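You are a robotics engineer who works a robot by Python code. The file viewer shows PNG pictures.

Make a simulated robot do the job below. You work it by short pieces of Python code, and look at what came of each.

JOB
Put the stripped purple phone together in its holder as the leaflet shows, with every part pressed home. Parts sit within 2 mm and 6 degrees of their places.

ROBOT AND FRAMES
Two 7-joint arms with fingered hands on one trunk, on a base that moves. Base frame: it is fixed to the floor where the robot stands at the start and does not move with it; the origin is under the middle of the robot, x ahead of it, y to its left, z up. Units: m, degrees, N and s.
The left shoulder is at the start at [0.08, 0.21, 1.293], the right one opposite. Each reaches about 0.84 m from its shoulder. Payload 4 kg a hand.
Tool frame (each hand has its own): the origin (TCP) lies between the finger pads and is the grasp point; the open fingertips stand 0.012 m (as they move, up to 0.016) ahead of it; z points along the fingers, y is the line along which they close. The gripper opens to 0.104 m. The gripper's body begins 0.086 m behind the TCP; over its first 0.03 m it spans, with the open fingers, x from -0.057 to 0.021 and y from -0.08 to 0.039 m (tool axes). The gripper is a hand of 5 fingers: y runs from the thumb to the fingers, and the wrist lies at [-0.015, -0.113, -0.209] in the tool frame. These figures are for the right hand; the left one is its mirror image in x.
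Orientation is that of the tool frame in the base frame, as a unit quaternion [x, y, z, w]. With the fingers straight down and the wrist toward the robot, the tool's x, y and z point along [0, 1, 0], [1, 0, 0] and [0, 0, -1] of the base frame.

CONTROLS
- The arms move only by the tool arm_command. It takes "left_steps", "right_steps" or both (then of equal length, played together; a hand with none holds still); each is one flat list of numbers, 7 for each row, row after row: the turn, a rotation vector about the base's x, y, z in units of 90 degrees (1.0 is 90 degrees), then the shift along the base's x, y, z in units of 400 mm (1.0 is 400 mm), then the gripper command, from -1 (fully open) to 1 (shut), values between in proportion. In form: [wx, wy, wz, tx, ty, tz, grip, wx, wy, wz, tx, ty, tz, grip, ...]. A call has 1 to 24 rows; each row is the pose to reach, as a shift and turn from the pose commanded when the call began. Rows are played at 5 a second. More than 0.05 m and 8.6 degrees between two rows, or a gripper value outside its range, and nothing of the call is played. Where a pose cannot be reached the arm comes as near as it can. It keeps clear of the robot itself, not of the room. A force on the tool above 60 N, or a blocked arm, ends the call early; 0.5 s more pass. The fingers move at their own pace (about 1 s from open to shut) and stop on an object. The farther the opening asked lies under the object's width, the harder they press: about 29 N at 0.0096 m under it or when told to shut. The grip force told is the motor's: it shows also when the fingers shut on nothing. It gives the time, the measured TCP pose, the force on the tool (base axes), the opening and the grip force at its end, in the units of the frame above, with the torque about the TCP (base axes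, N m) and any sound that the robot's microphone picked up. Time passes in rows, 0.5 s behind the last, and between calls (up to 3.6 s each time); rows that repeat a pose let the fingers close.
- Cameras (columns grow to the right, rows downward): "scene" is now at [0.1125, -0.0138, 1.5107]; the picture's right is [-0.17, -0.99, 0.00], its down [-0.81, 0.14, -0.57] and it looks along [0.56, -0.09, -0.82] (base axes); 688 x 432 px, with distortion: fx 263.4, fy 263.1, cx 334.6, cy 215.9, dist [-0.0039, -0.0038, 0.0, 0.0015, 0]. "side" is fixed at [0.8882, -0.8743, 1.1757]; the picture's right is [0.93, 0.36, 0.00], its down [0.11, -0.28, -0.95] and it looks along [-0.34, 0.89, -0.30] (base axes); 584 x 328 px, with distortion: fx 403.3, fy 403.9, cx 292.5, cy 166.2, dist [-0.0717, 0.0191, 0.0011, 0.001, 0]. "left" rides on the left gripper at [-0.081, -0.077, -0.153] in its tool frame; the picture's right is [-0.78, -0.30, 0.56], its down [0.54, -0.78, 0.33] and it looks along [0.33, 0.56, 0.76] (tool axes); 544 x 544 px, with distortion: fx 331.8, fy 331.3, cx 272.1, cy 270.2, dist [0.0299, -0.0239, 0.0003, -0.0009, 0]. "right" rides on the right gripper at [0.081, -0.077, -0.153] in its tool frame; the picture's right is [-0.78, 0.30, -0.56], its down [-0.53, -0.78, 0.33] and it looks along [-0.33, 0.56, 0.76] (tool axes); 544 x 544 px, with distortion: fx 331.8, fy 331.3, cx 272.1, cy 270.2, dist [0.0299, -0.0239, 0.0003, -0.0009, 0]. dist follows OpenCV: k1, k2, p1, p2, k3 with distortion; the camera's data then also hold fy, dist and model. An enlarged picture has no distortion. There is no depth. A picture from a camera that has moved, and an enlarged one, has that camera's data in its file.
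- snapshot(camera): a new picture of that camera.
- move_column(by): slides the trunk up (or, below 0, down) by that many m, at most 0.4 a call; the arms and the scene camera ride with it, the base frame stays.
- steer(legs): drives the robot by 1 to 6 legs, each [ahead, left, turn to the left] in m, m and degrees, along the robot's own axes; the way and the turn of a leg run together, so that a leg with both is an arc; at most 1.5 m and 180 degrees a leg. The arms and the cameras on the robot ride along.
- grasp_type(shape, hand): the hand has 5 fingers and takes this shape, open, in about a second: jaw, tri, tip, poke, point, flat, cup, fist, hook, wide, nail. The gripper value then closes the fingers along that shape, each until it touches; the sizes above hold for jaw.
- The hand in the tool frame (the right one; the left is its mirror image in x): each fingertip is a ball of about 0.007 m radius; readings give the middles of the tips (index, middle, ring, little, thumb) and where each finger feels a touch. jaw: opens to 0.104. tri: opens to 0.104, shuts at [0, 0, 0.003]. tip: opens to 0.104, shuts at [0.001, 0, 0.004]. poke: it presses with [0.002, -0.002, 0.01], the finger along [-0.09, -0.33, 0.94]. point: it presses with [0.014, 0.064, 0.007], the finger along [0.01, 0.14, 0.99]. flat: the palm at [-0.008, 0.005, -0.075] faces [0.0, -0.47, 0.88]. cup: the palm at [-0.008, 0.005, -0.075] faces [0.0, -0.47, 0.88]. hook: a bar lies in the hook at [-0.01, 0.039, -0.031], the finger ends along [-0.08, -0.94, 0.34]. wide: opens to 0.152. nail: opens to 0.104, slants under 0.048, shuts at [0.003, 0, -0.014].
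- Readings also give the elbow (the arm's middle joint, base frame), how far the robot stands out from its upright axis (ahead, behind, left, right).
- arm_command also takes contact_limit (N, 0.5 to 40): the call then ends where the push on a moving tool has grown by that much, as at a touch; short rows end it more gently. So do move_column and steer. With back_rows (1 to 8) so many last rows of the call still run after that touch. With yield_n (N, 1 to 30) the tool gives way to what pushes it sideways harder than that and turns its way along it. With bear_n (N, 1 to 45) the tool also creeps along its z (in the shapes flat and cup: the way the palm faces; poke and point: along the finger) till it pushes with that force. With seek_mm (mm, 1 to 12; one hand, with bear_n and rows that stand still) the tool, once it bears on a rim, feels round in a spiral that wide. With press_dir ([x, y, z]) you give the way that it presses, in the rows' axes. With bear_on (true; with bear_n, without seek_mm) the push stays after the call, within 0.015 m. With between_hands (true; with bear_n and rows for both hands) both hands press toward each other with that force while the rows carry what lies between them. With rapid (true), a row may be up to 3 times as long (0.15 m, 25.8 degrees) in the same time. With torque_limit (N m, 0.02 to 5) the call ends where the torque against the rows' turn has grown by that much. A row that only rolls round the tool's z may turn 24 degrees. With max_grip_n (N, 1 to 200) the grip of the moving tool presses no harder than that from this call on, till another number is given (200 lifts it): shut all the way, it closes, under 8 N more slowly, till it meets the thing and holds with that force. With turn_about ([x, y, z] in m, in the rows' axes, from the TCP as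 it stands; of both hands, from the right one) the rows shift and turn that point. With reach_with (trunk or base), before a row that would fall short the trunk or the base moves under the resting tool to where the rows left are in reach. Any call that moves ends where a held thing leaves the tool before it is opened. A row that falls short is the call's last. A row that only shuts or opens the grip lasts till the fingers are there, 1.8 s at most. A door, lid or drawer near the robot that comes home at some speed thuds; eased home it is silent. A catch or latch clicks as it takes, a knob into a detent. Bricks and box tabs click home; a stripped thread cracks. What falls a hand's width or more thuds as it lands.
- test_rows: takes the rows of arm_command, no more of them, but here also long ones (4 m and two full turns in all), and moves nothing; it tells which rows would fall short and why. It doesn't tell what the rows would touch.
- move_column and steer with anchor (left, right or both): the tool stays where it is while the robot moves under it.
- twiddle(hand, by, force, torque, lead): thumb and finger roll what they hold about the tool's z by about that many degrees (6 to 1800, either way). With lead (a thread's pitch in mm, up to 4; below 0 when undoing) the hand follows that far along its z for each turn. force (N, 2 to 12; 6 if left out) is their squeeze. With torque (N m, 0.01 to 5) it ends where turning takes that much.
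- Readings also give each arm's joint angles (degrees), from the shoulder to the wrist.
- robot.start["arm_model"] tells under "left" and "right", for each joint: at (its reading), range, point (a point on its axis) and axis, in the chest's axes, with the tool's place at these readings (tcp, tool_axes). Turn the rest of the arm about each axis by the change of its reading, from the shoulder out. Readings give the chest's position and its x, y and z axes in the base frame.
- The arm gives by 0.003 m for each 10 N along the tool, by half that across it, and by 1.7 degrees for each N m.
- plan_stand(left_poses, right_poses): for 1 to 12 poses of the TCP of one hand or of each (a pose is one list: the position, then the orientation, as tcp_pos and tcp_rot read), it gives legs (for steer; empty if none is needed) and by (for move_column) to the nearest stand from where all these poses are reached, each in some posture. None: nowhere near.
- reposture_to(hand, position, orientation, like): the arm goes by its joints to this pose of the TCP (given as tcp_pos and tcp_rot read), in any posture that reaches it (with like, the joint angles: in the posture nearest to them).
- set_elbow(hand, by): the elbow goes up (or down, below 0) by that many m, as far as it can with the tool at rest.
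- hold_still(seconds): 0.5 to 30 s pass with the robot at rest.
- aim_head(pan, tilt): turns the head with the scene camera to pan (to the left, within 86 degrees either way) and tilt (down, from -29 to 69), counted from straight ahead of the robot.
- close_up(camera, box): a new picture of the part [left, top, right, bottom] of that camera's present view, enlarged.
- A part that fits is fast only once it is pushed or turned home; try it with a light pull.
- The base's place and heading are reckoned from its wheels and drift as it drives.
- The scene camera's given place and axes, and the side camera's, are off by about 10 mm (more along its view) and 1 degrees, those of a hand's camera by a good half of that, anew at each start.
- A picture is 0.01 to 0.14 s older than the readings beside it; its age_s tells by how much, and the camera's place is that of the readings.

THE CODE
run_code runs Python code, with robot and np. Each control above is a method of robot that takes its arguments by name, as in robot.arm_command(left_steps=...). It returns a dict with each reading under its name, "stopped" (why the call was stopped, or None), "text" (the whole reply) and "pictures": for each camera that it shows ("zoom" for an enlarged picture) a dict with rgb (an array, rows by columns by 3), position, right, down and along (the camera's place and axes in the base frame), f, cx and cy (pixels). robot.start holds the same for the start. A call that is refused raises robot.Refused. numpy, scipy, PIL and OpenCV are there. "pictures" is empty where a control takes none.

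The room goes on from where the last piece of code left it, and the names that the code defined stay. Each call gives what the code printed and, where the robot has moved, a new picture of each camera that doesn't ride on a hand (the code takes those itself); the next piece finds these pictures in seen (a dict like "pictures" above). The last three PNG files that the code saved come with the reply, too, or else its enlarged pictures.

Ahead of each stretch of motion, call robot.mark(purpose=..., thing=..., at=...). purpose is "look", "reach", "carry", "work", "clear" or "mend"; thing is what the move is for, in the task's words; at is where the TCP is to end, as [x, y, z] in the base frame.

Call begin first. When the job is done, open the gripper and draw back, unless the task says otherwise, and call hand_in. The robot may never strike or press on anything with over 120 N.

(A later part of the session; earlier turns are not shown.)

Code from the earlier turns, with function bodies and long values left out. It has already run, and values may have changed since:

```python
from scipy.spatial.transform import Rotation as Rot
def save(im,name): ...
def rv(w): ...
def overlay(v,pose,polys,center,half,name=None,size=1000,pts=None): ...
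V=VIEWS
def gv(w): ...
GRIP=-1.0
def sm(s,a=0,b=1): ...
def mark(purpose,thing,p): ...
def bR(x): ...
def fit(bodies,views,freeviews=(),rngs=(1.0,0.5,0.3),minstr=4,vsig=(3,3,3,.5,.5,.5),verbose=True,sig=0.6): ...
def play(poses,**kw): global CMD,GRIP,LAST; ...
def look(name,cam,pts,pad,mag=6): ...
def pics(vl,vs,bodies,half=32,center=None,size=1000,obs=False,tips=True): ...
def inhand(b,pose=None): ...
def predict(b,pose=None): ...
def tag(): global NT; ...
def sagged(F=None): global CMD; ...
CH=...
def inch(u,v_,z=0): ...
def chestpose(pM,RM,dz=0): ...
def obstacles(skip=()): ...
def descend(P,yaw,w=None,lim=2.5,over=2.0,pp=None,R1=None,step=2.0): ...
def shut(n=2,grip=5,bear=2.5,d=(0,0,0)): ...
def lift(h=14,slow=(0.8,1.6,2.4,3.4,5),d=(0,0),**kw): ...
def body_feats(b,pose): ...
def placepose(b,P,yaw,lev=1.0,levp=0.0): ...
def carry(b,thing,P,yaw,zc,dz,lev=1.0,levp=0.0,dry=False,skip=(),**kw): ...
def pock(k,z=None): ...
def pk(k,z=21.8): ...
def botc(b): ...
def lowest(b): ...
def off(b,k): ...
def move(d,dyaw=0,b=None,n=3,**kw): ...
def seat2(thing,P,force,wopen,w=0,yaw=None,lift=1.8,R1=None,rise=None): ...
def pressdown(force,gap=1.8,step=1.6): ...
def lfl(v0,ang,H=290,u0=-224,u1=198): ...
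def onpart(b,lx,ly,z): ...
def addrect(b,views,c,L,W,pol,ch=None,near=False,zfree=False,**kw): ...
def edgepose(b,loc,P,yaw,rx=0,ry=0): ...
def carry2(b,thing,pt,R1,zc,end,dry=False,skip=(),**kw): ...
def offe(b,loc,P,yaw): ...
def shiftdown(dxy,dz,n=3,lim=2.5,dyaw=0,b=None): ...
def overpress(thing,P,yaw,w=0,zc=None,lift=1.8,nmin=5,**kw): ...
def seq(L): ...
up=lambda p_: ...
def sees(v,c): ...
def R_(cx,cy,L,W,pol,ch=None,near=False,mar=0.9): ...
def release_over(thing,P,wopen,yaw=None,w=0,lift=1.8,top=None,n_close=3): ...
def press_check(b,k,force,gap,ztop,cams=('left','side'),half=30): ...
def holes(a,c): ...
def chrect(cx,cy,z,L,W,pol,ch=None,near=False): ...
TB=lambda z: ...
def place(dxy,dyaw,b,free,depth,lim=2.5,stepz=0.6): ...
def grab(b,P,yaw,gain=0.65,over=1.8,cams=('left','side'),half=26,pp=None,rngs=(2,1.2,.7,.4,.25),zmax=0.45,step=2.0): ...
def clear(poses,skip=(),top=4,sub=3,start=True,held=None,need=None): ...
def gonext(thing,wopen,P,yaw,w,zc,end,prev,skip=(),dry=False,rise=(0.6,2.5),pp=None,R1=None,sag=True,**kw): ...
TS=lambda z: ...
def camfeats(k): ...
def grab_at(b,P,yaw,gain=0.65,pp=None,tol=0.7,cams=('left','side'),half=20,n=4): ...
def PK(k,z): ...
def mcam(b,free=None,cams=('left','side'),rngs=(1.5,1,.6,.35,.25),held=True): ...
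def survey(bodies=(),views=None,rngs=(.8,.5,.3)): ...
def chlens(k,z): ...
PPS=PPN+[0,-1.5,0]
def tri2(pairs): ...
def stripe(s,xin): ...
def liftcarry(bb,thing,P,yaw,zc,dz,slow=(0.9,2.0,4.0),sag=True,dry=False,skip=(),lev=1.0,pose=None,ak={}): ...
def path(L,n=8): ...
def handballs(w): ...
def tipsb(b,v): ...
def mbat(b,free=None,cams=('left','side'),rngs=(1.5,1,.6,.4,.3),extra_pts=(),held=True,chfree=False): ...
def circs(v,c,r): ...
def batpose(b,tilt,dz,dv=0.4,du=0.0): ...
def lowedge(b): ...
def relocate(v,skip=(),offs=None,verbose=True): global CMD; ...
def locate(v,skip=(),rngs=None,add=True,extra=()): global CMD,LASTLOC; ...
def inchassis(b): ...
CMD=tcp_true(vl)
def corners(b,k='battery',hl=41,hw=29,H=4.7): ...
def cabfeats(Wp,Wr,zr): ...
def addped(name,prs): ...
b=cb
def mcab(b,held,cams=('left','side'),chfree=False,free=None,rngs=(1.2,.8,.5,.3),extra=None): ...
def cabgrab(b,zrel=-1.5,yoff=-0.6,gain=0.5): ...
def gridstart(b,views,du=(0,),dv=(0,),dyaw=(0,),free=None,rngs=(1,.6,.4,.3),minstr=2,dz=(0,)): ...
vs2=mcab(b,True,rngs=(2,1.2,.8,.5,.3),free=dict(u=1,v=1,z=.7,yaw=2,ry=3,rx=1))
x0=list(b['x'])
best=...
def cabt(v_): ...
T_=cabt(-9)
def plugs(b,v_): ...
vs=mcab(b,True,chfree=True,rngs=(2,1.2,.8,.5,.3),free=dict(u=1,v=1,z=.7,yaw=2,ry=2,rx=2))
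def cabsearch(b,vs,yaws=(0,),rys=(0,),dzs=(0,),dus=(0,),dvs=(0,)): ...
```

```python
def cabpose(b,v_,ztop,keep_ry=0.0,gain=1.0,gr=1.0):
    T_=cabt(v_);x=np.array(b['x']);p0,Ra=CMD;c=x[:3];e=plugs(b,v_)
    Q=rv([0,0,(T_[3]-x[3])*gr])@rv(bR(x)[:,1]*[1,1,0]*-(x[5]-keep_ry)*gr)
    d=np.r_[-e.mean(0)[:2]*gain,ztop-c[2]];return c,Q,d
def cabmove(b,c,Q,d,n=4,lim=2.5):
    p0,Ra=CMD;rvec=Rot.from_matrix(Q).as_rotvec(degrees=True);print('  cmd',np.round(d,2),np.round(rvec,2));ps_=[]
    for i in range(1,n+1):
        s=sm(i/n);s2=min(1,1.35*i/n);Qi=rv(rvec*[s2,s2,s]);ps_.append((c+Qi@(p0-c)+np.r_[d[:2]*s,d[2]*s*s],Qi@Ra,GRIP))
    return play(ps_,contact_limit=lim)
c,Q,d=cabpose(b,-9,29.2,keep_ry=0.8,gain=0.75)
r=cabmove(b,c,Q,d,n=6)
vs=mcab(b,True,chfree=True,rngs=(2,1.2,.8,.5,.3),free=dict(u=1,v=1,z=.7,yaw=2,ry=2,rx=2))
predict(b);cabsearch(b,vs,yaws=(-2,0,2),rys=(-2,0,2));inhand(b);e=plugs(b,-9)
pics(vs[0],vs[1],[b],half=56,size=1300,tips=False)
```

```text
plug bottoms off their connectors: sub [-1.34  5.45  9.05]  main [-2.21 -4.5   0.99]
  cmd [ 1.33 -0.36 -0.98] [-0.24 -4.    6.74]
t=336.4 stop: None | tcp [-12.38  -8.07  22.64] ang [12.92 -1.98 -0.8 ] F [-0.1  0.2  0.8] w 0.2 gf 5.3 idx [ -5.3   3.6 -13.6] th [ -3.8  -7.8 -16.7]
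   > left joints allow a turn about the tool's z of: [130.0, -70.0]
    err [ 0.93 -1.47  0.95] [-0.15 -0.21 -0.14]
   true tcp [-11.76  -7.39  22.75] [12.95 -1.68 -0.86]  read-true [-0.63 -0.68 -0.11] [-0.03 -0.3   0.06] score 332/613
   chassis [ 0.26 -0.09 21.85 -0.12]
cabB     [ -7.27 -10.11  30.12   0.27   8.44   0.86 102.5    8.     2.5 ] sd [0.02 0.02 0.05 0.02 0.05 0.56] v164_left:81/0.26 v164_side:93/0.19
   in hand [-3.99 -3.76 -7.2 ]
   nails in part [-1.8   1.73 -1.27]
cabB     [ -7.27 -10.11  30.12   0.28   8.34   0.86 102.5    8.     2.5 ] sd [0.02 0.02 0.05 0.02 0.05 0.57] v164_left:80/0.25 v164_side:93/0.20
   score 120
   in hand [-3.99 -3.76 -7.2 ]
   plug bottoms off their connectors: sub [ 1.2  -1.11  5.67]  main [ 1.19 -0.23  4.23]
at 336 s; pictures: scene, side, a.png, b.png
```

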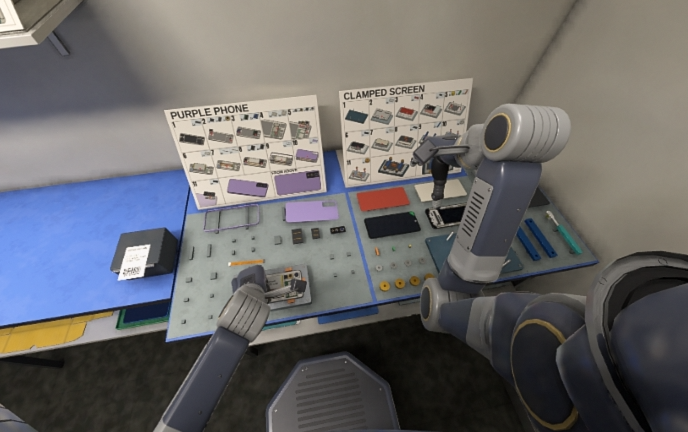

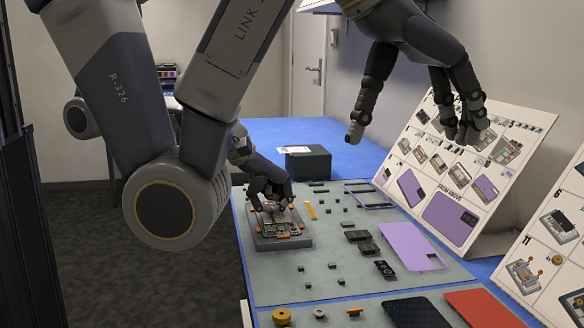

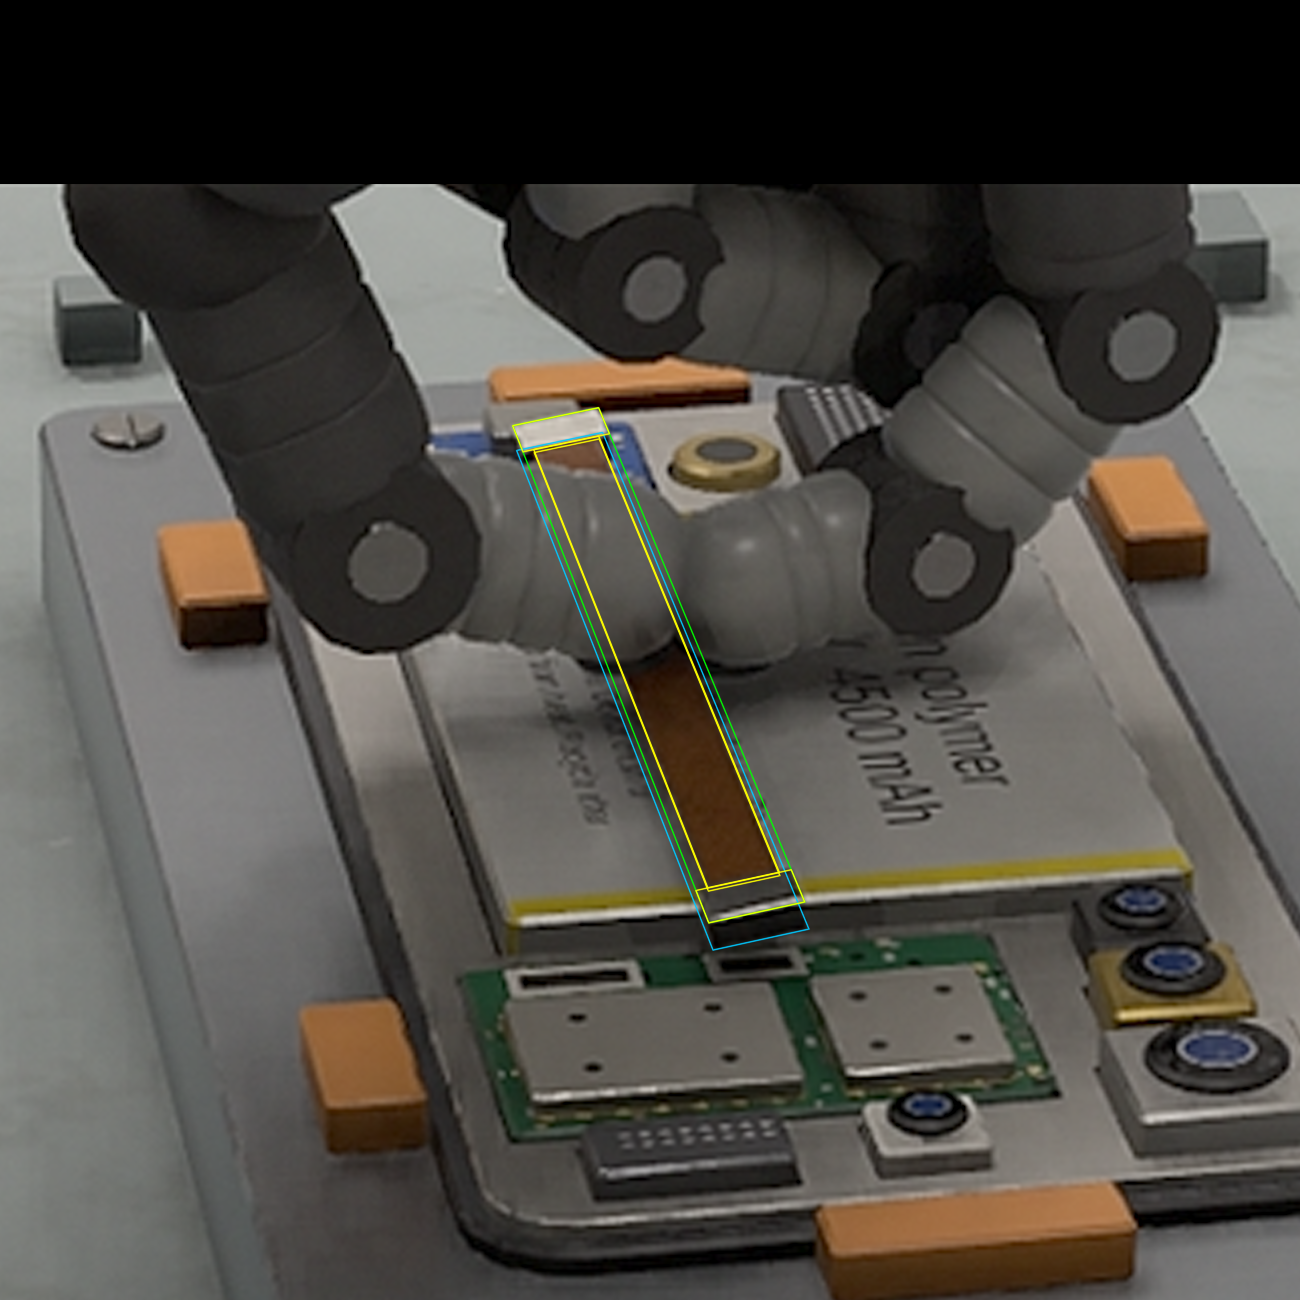

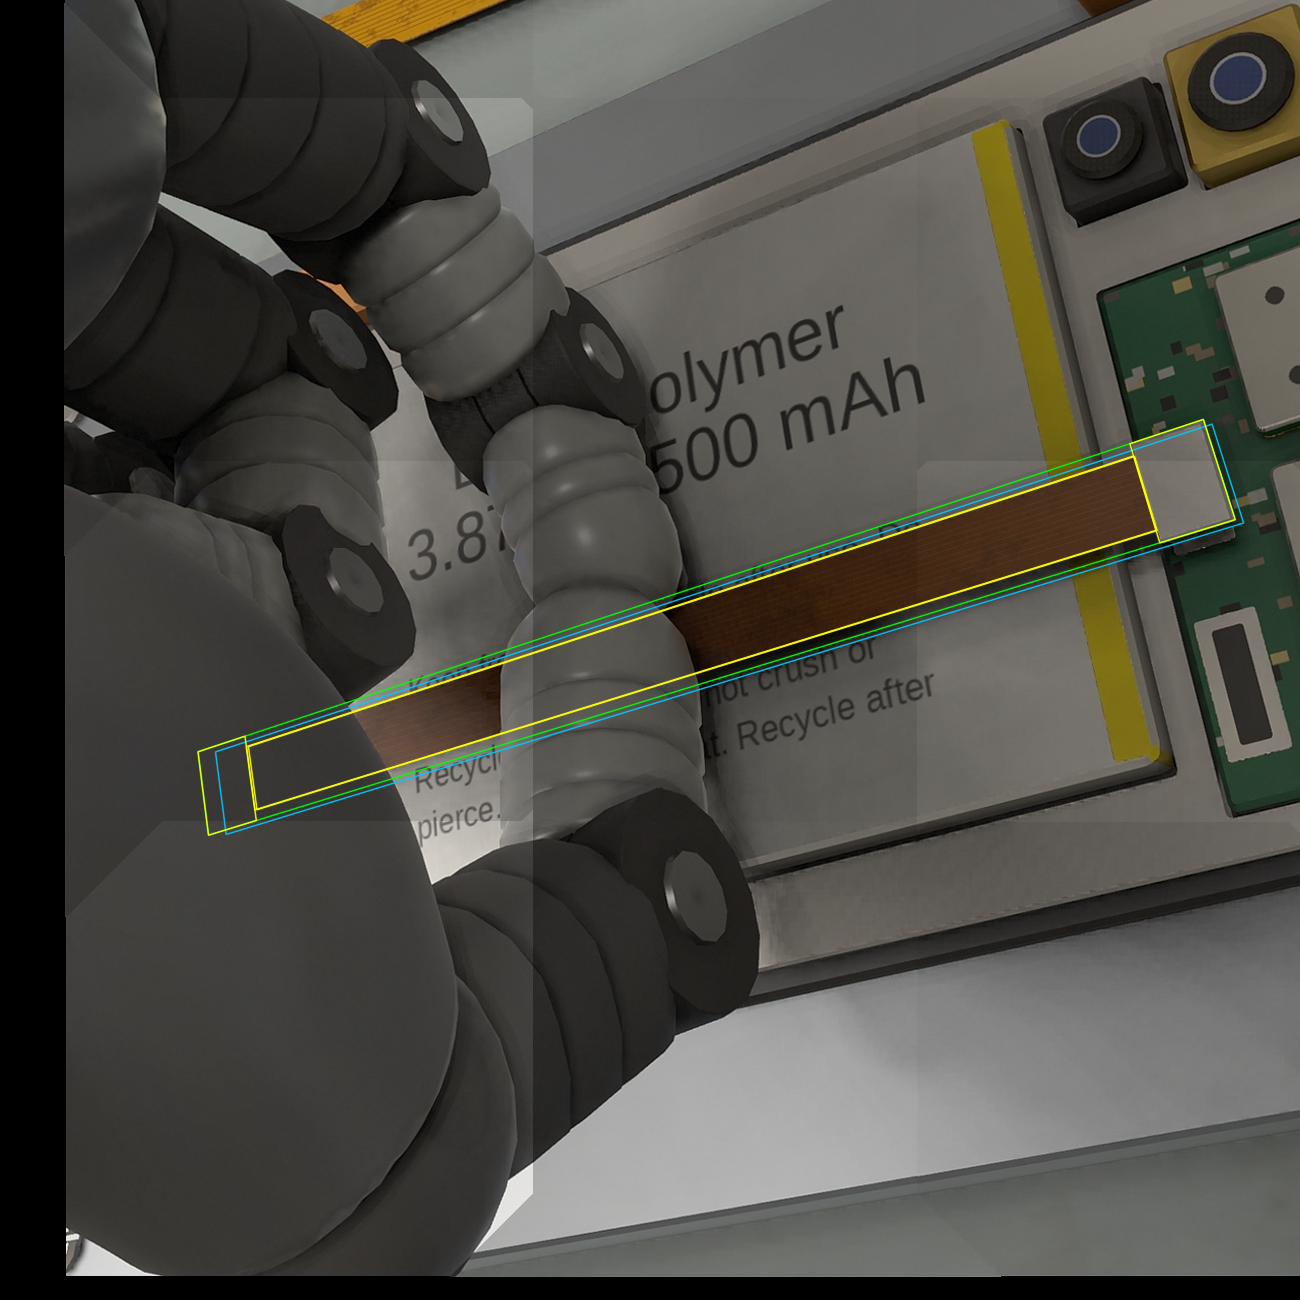

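```python
c,Q,d=cabpose(b,-9,27.5,keep_ry=0.0,gain=0.6,gr=0.8)
r=cabmove(b,c,Q,d,n=4)
vs=mcab(b,True,chfree=True,rngs=(1.2,.8,.5,.3),free=dict(u=1,v=1,z=.7,yaw=2,ry=2,rx=2));e=plugs(b,-9)
print('nail z',(CMD[0]+CMD[1]@PPS)[2]);pics(vs[0],vs[1],[b],half=56,size=1000,tips=False)
```

```text
plug bottoms off their connectors: sub [ 1.2  -1.11  5.67]  main [ 1.19 -0.23  4.23]
  cmd [-0.72  0.4  -2.62] [ 0.   -0.68 -0.32]
t=337.4 stop: None | tcp [-12.71  -6.76  19.84] ang [12.93 -2.43 -1.  ] F [-0.4 -0.8  0.5] w 0.2 gf 5.4 idx [ -5.3   3.6 -13.6] th [ -3.8  -7.8 -16.7]
   > left joints allow a turn about the tool's z of: [130.0, -80.0]
    err [-0.33  0.21 -0.24] [ 0.03 -0.06  0.29]
   true tcp [-12.34  -7.35  20.31] [12.98 -2.1  -1.18]  read-true [-0.37  0.59 -0.47] [-0.05 -0.32  0.18] score 323/605
   chassis [ 0.27 -0.11 21.85 -0.1 ]
cabB     [ -7.87 -10.43  27.64  -2.33   9.05   0.14 102.5    8.     2.5 ] sd [0.02 0.02 0.05 0.02 0.05 0.66] v165_left:78/0.35 v165_side:95/0.16
   in hand [-3.94 -4.15 -7.12]
   nails in part [-1.95  2.02 -1.27]
   plug bottoms off their connectors: sub [0.67 0.91 2.59]  main [ 0.6  -2.8   2.35]
nail z 26.709779998160613
at 337 s; pictures: scene, side, a.png, b.png
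```

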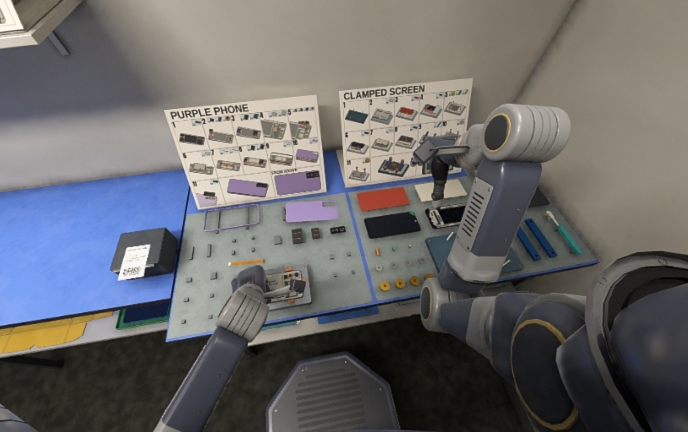

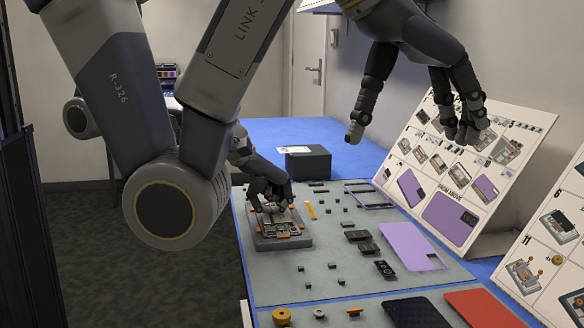

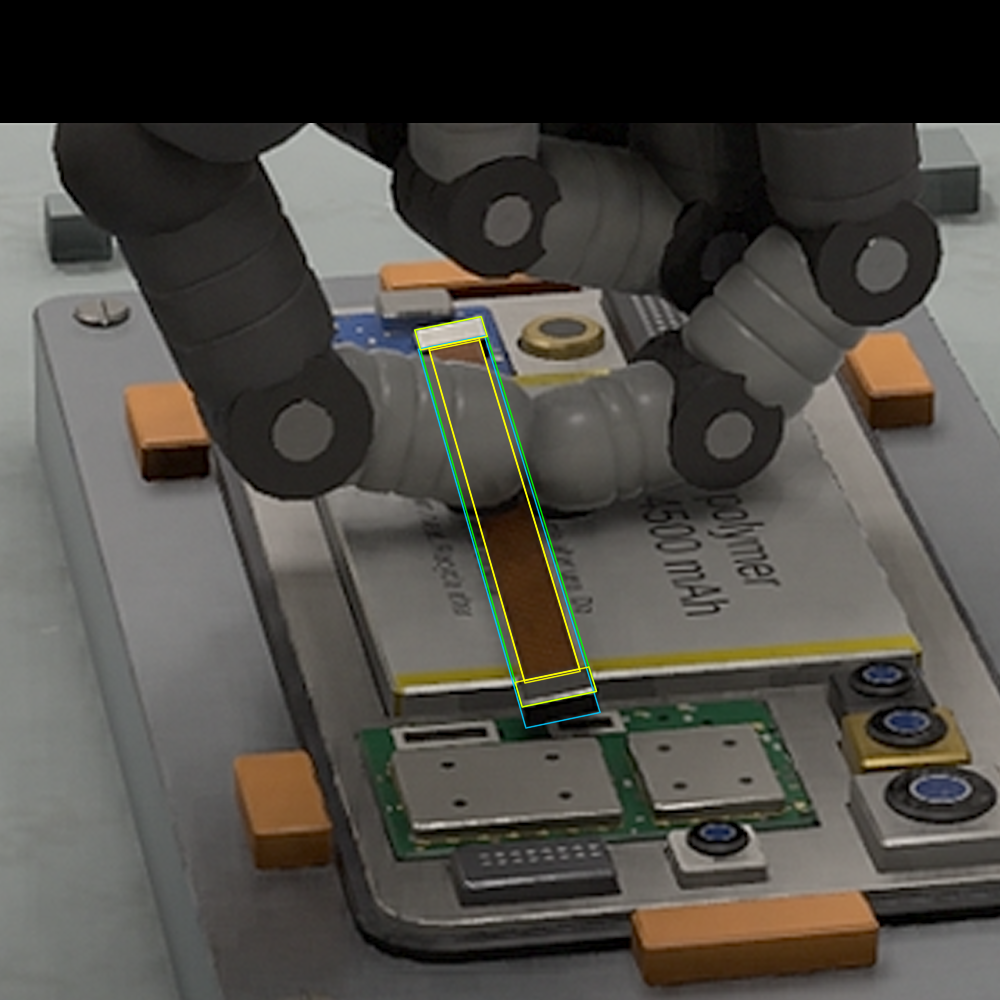

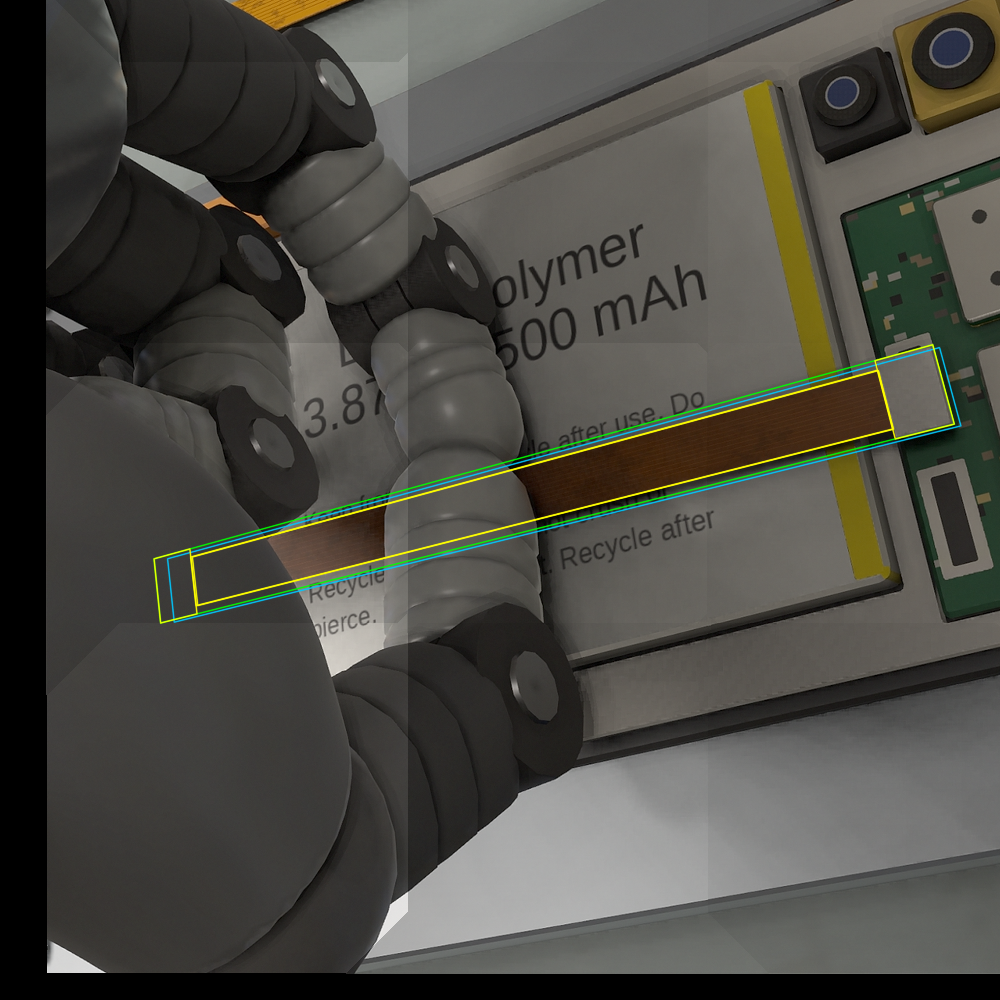

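```python
c,Q,d=cabpose(b,-9,25.9,keep_ry=0.0,gain=0.85,gr=1.0)
p0,Ra=CMD;rvec=Rot.from_matrix(Q).as_rotvec(degrees=True);print(np.round(d,2),np.round(rvec,2))
ps_=[]
for s,z in ((.35,0),(.75,-0.15),(1,-0.5),(1,-1.1),(1,-1.7)):
    Qi=rv(rvec*s);ps_.append((c+Qi@(p0-c)+np.r_[d[:2]*s,z],Qi@Ra,GRIP))
r=play(ps_,contact_limit=2.5)
vs=mcab(b,True,chfree=True,rngs=(2,1.2,.8,.5,.3),free=dict(u=1,v=1,z=.7,yaw=2,ry=2,rx=2));e=plugs(b,-9)
print('nail z',(CMD[0]+CMD[1]@PPS)[2]);pics(vs[0],vs[1],[b],half=56,size=1200,tips=False)
```

```text
plug bottoms off their connectors: sub [0.67 0.91 2.59]  main [ 0.6  -2.8   2.35]
[-0.54  0.8  -1.74] [-0.   -0.14  2.23]
t=339.5 stop: None | tcp [-11.66  -7.34  17.74] ang [15.03 -2.33 -0.83] F [-0.6 -0.8  1.6] w 0.2 gf 5.0 idx [ -5.3   3.6 -13.6] th [ -3.8  -7.8 -16.7]
   > left joints allow a turn about the tool's z of: [130.0, -80.0]
    err [ 1.32 -0.61 -0.84] [ 0.39  0.03 -0.16]
   true tcp [-12.15  -6.76  18.85] [15.12 -2.16 -1.  ]  read-true [ 0.49 -0.59 -1.11] [-0.09 -0.17  0.18] score 335/668
   chassis [ 0.29 -0.19 21.85 -0.07]
cabB     [ -8.02  -9.64  26.28   0.49   4.46  -0.47 102.5    8.     2.5 ] sd [0.03 0.02 0.05 0.02 0.05 0.47] v166_left:76/0.25 v166_side:99/0.19
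   in hand [-3.52 -3.98 -7.37]
   nails in part [-1.48  2.07 -1.3 ]
   plug bottoms off their connectors: sub [ 0.48 -0.71  0.69]  main [0.47 0.18 1.48]
nail z 25.12932835026897
at 340 s; pictures: scene, side, a.png, b.png
```

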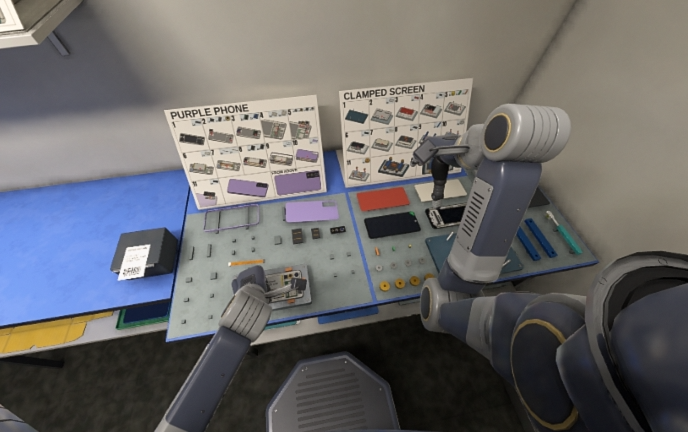

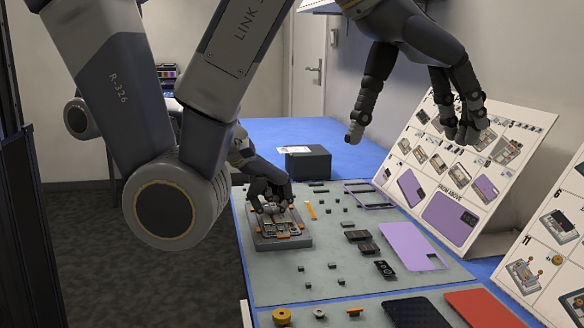

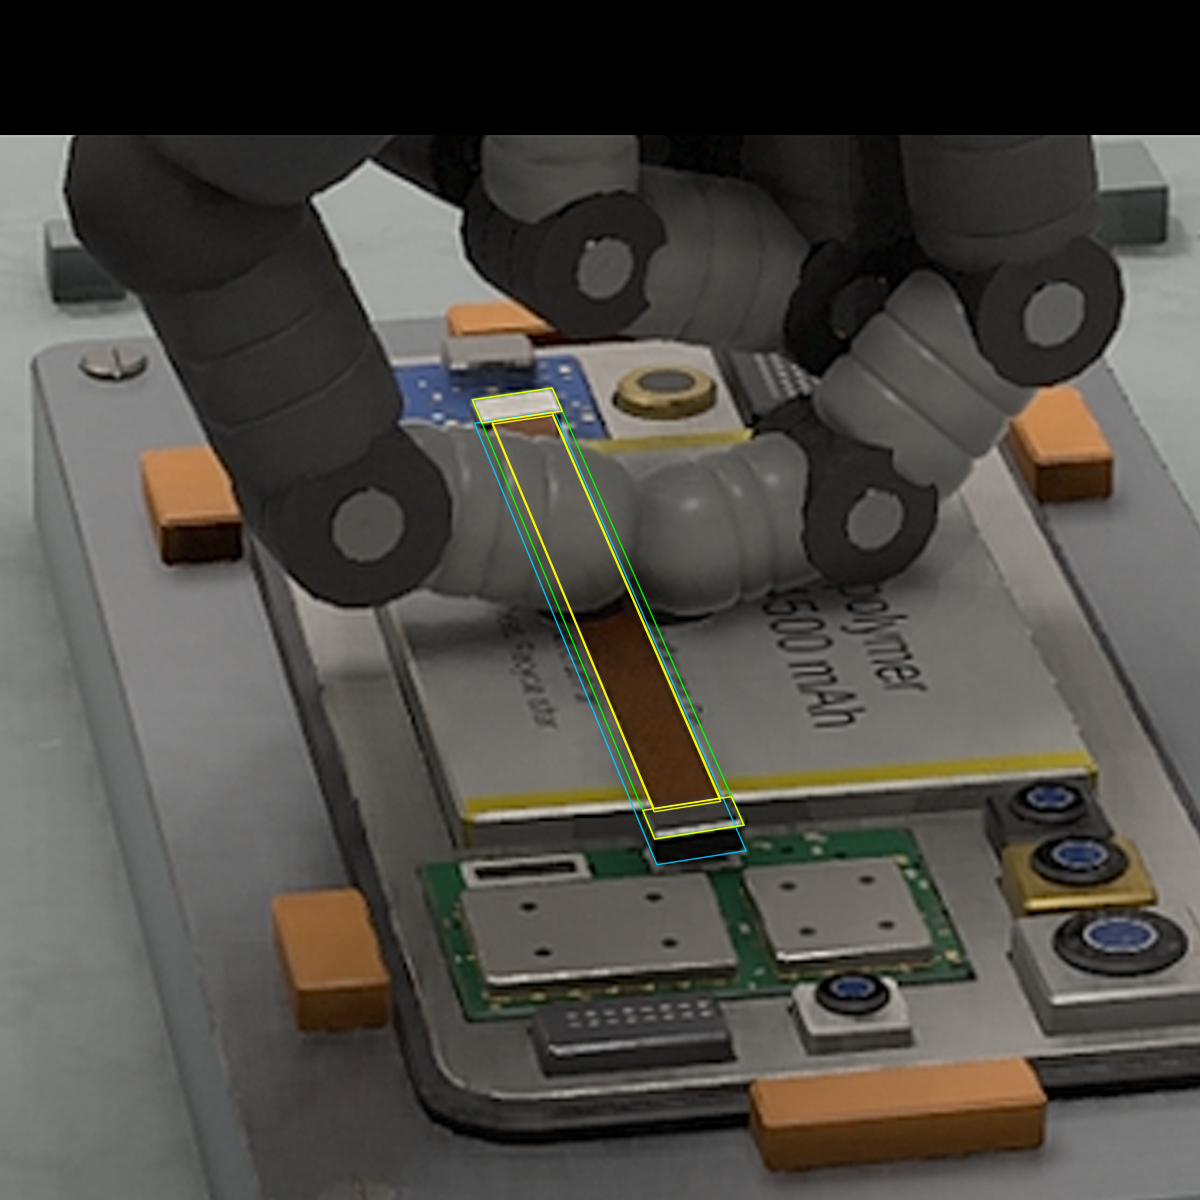

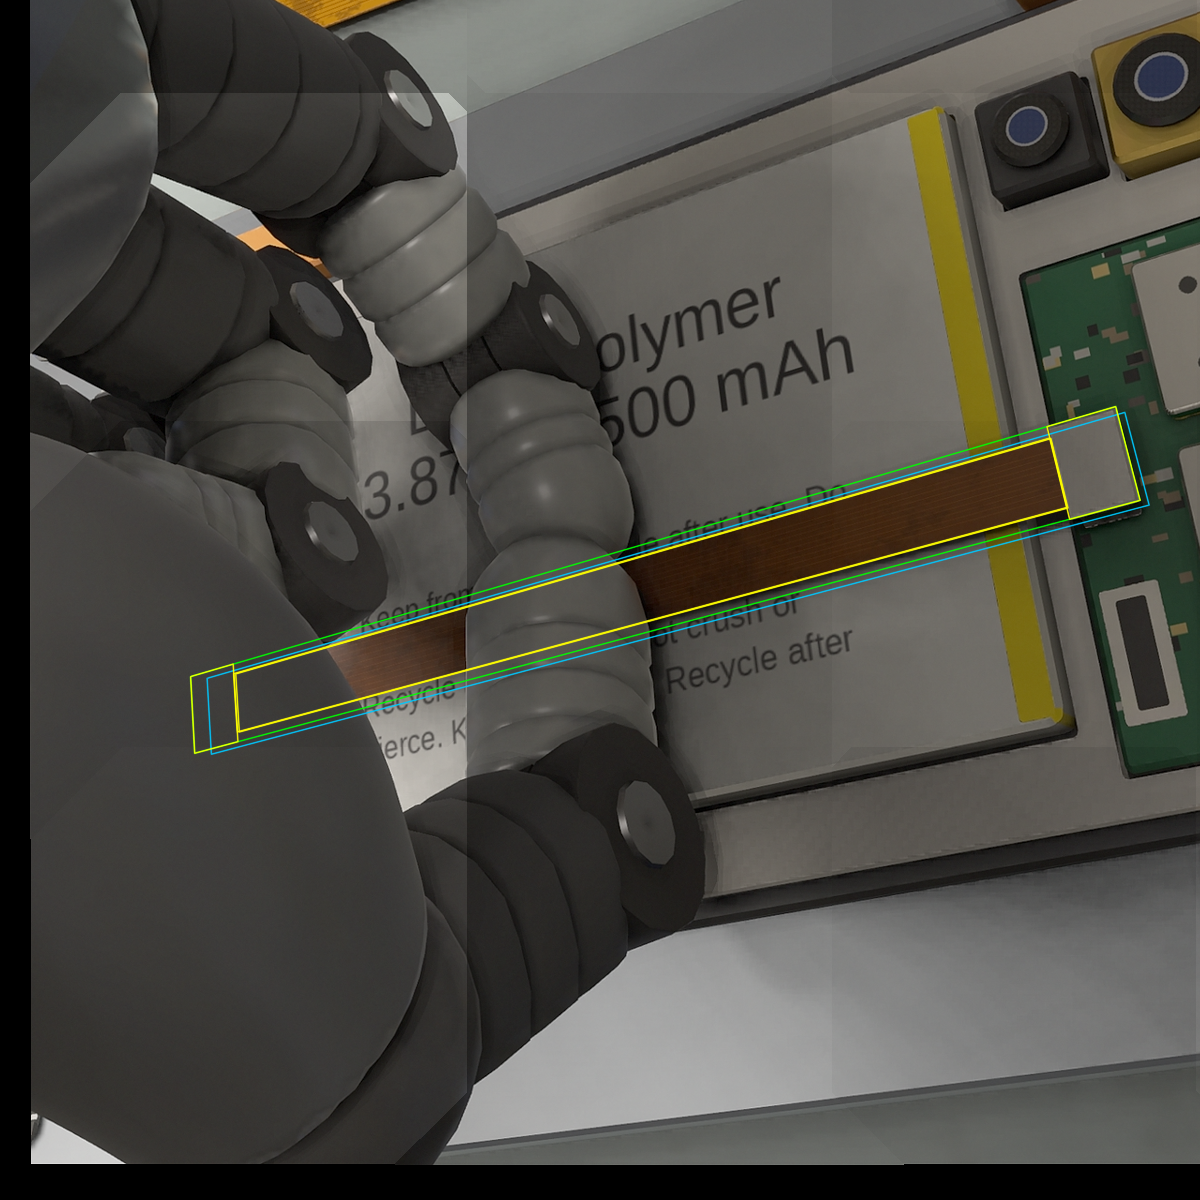

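```python
c=np.array(b['x'][:3]);vz=look(tag()+'_side','side',[c+[0,-10,8],c+[0,10,-3]],6)
def boost(im,g=0.55): return (255*np.clip(im/200.,0,1)**g).astype(np.uint8)
A=boost(overlay(vz,vz['pose'],[],c,10,None,800));B=boost(overlay(vs[0],vs[0]['pose'],[],c+[3,0,0],10,None,800))
C=boost(overlay(V['v164_side'],V['v164_side']['pose'],[],np.array([-7.27,-10.11,30.12]),10,None,800)) if 'v164_side' in V else A*0
D=boost(overlay(V['v164_left'],V['v164_left']['pose'],[],np.array([-4.27,-10.11,30.12]),10,None,800)) if 'v164_left' in V else A*0
save(np.vstack([np.hstack([A,B]),np.hstack([C,D])]),'a.png')
```

```text
at 340 s; pictures: a.png
```

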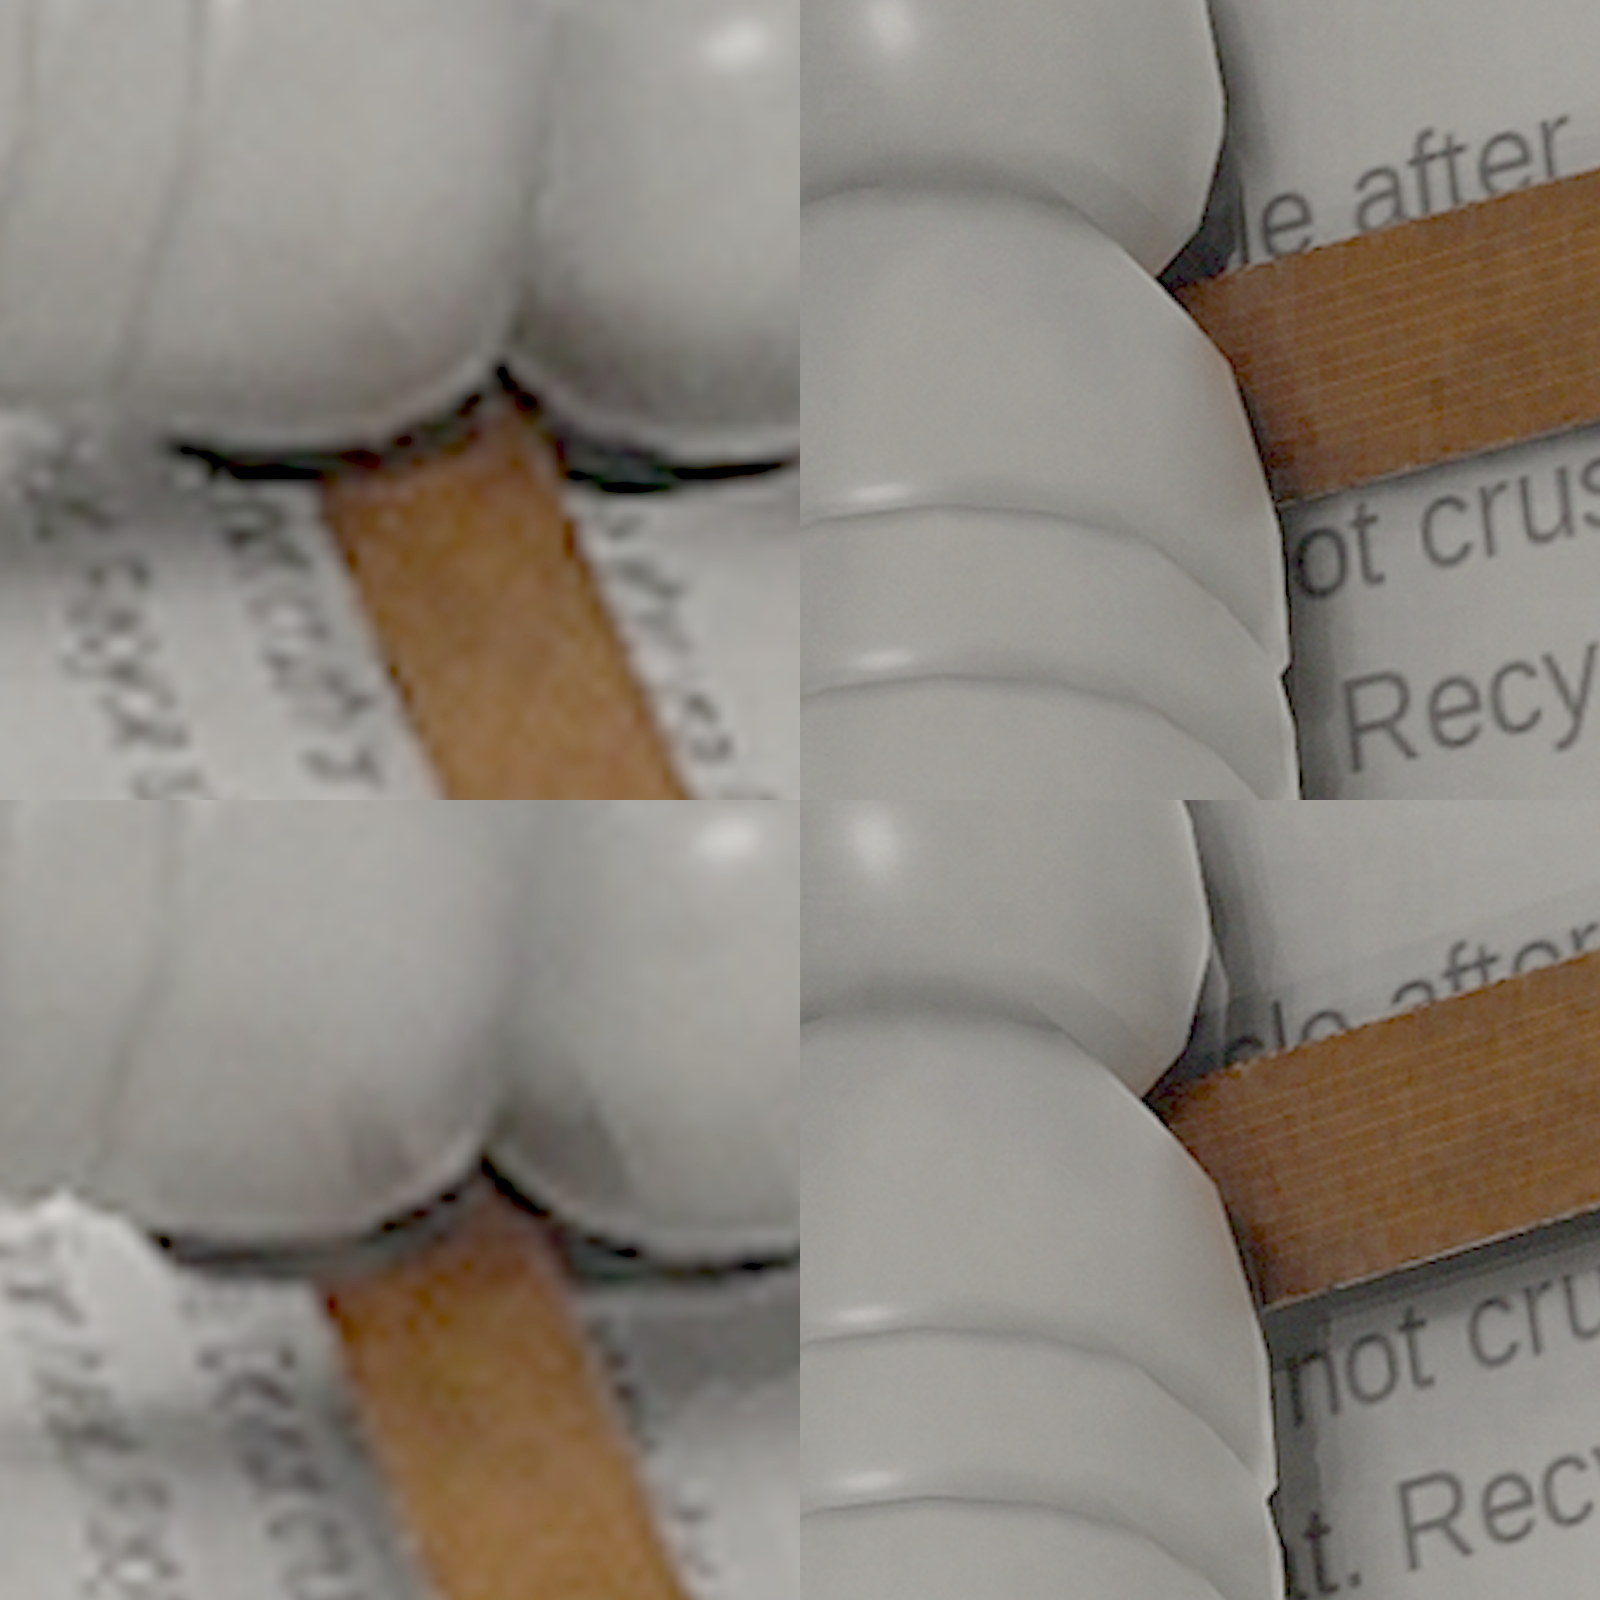

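```python
sagged();p0,Ra=CMD;g_=gv(10);mark('clear','brown flex cable',p0+[0,0,3.5])
r=play([(p0,Ra,g_),(p0+[0,0,1.2],Ra,g_),(p0+[0,0,3.8],Ra,g_)])
T_=cabt(-9);b['x'][:6]=[T_[0],T_[1],25.8,T_[3],0,0]
vs=mcab(b,False,chfree=True,rngs=(2,1.2,.8,.5,.3),free=dict(u=1,v=1,z=.7,yaw=2,ry=2,rx=2))
b['x'][:6]=[T_[0],T_[1],25.8,T_[3],0,0];cabsearch(b,vs,yaws=(-2,0,2),dvs=(-2,0,2));e=plugs(b,-9)
pics(vs[0],vs[1],[b],half=56,size=1200,tips=False)
```

```text
t=341.2 stop: None | tcp [-13.38  -8.48  21.94] ang [15.03 -2.37 -0.93] F [ 0.7 -0.4 -0.5] w 12.2 gf 0.1 idx [ -3.2  13.  -13.2] th [ -2.6 -14.8 -14. ]
   > left joints allow a turn about the tool's z of: [130.0, -70.0]
    err [-1.32 -1.85 -0.09] [ 0.05 -0.14 -0.09]
   true tcp [-12.56  -6.73  21.25] [15.13 -2.21 -0.97]  read-true [-0.82 -1.75  0.69] [-0.09 -0.15  0.03] score 324/639
   chassis [ 0.26 -0.19 21.85 -0.09]
cabB     [ -8.49 -10.78  25.96   1.42   0.51  -0.94 102.5    8.     2.5 ] sd [0.03 0.05 0.06 0.06 0.07 0.78] v168_left:13/1.24 v168_side:55/0.43
   nails in part [-1.35  3.35  1.74]
cabB     [ -8.38 -13.57  26.24   4.89   0.13  -0.67 102.5    8.     2.5 ] sd [0.03 0.02 0.05 0.03 0.06 0.38] v168_left:64/0.19 v168_side:98/0.30
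   score 114
   plug bottoms off their connectors: sub [ 0.33 -8.57  0.47]  main [-0.03 -0.19  1.61]
at 341 s; pictures: scene, side, a.png, b.png
```

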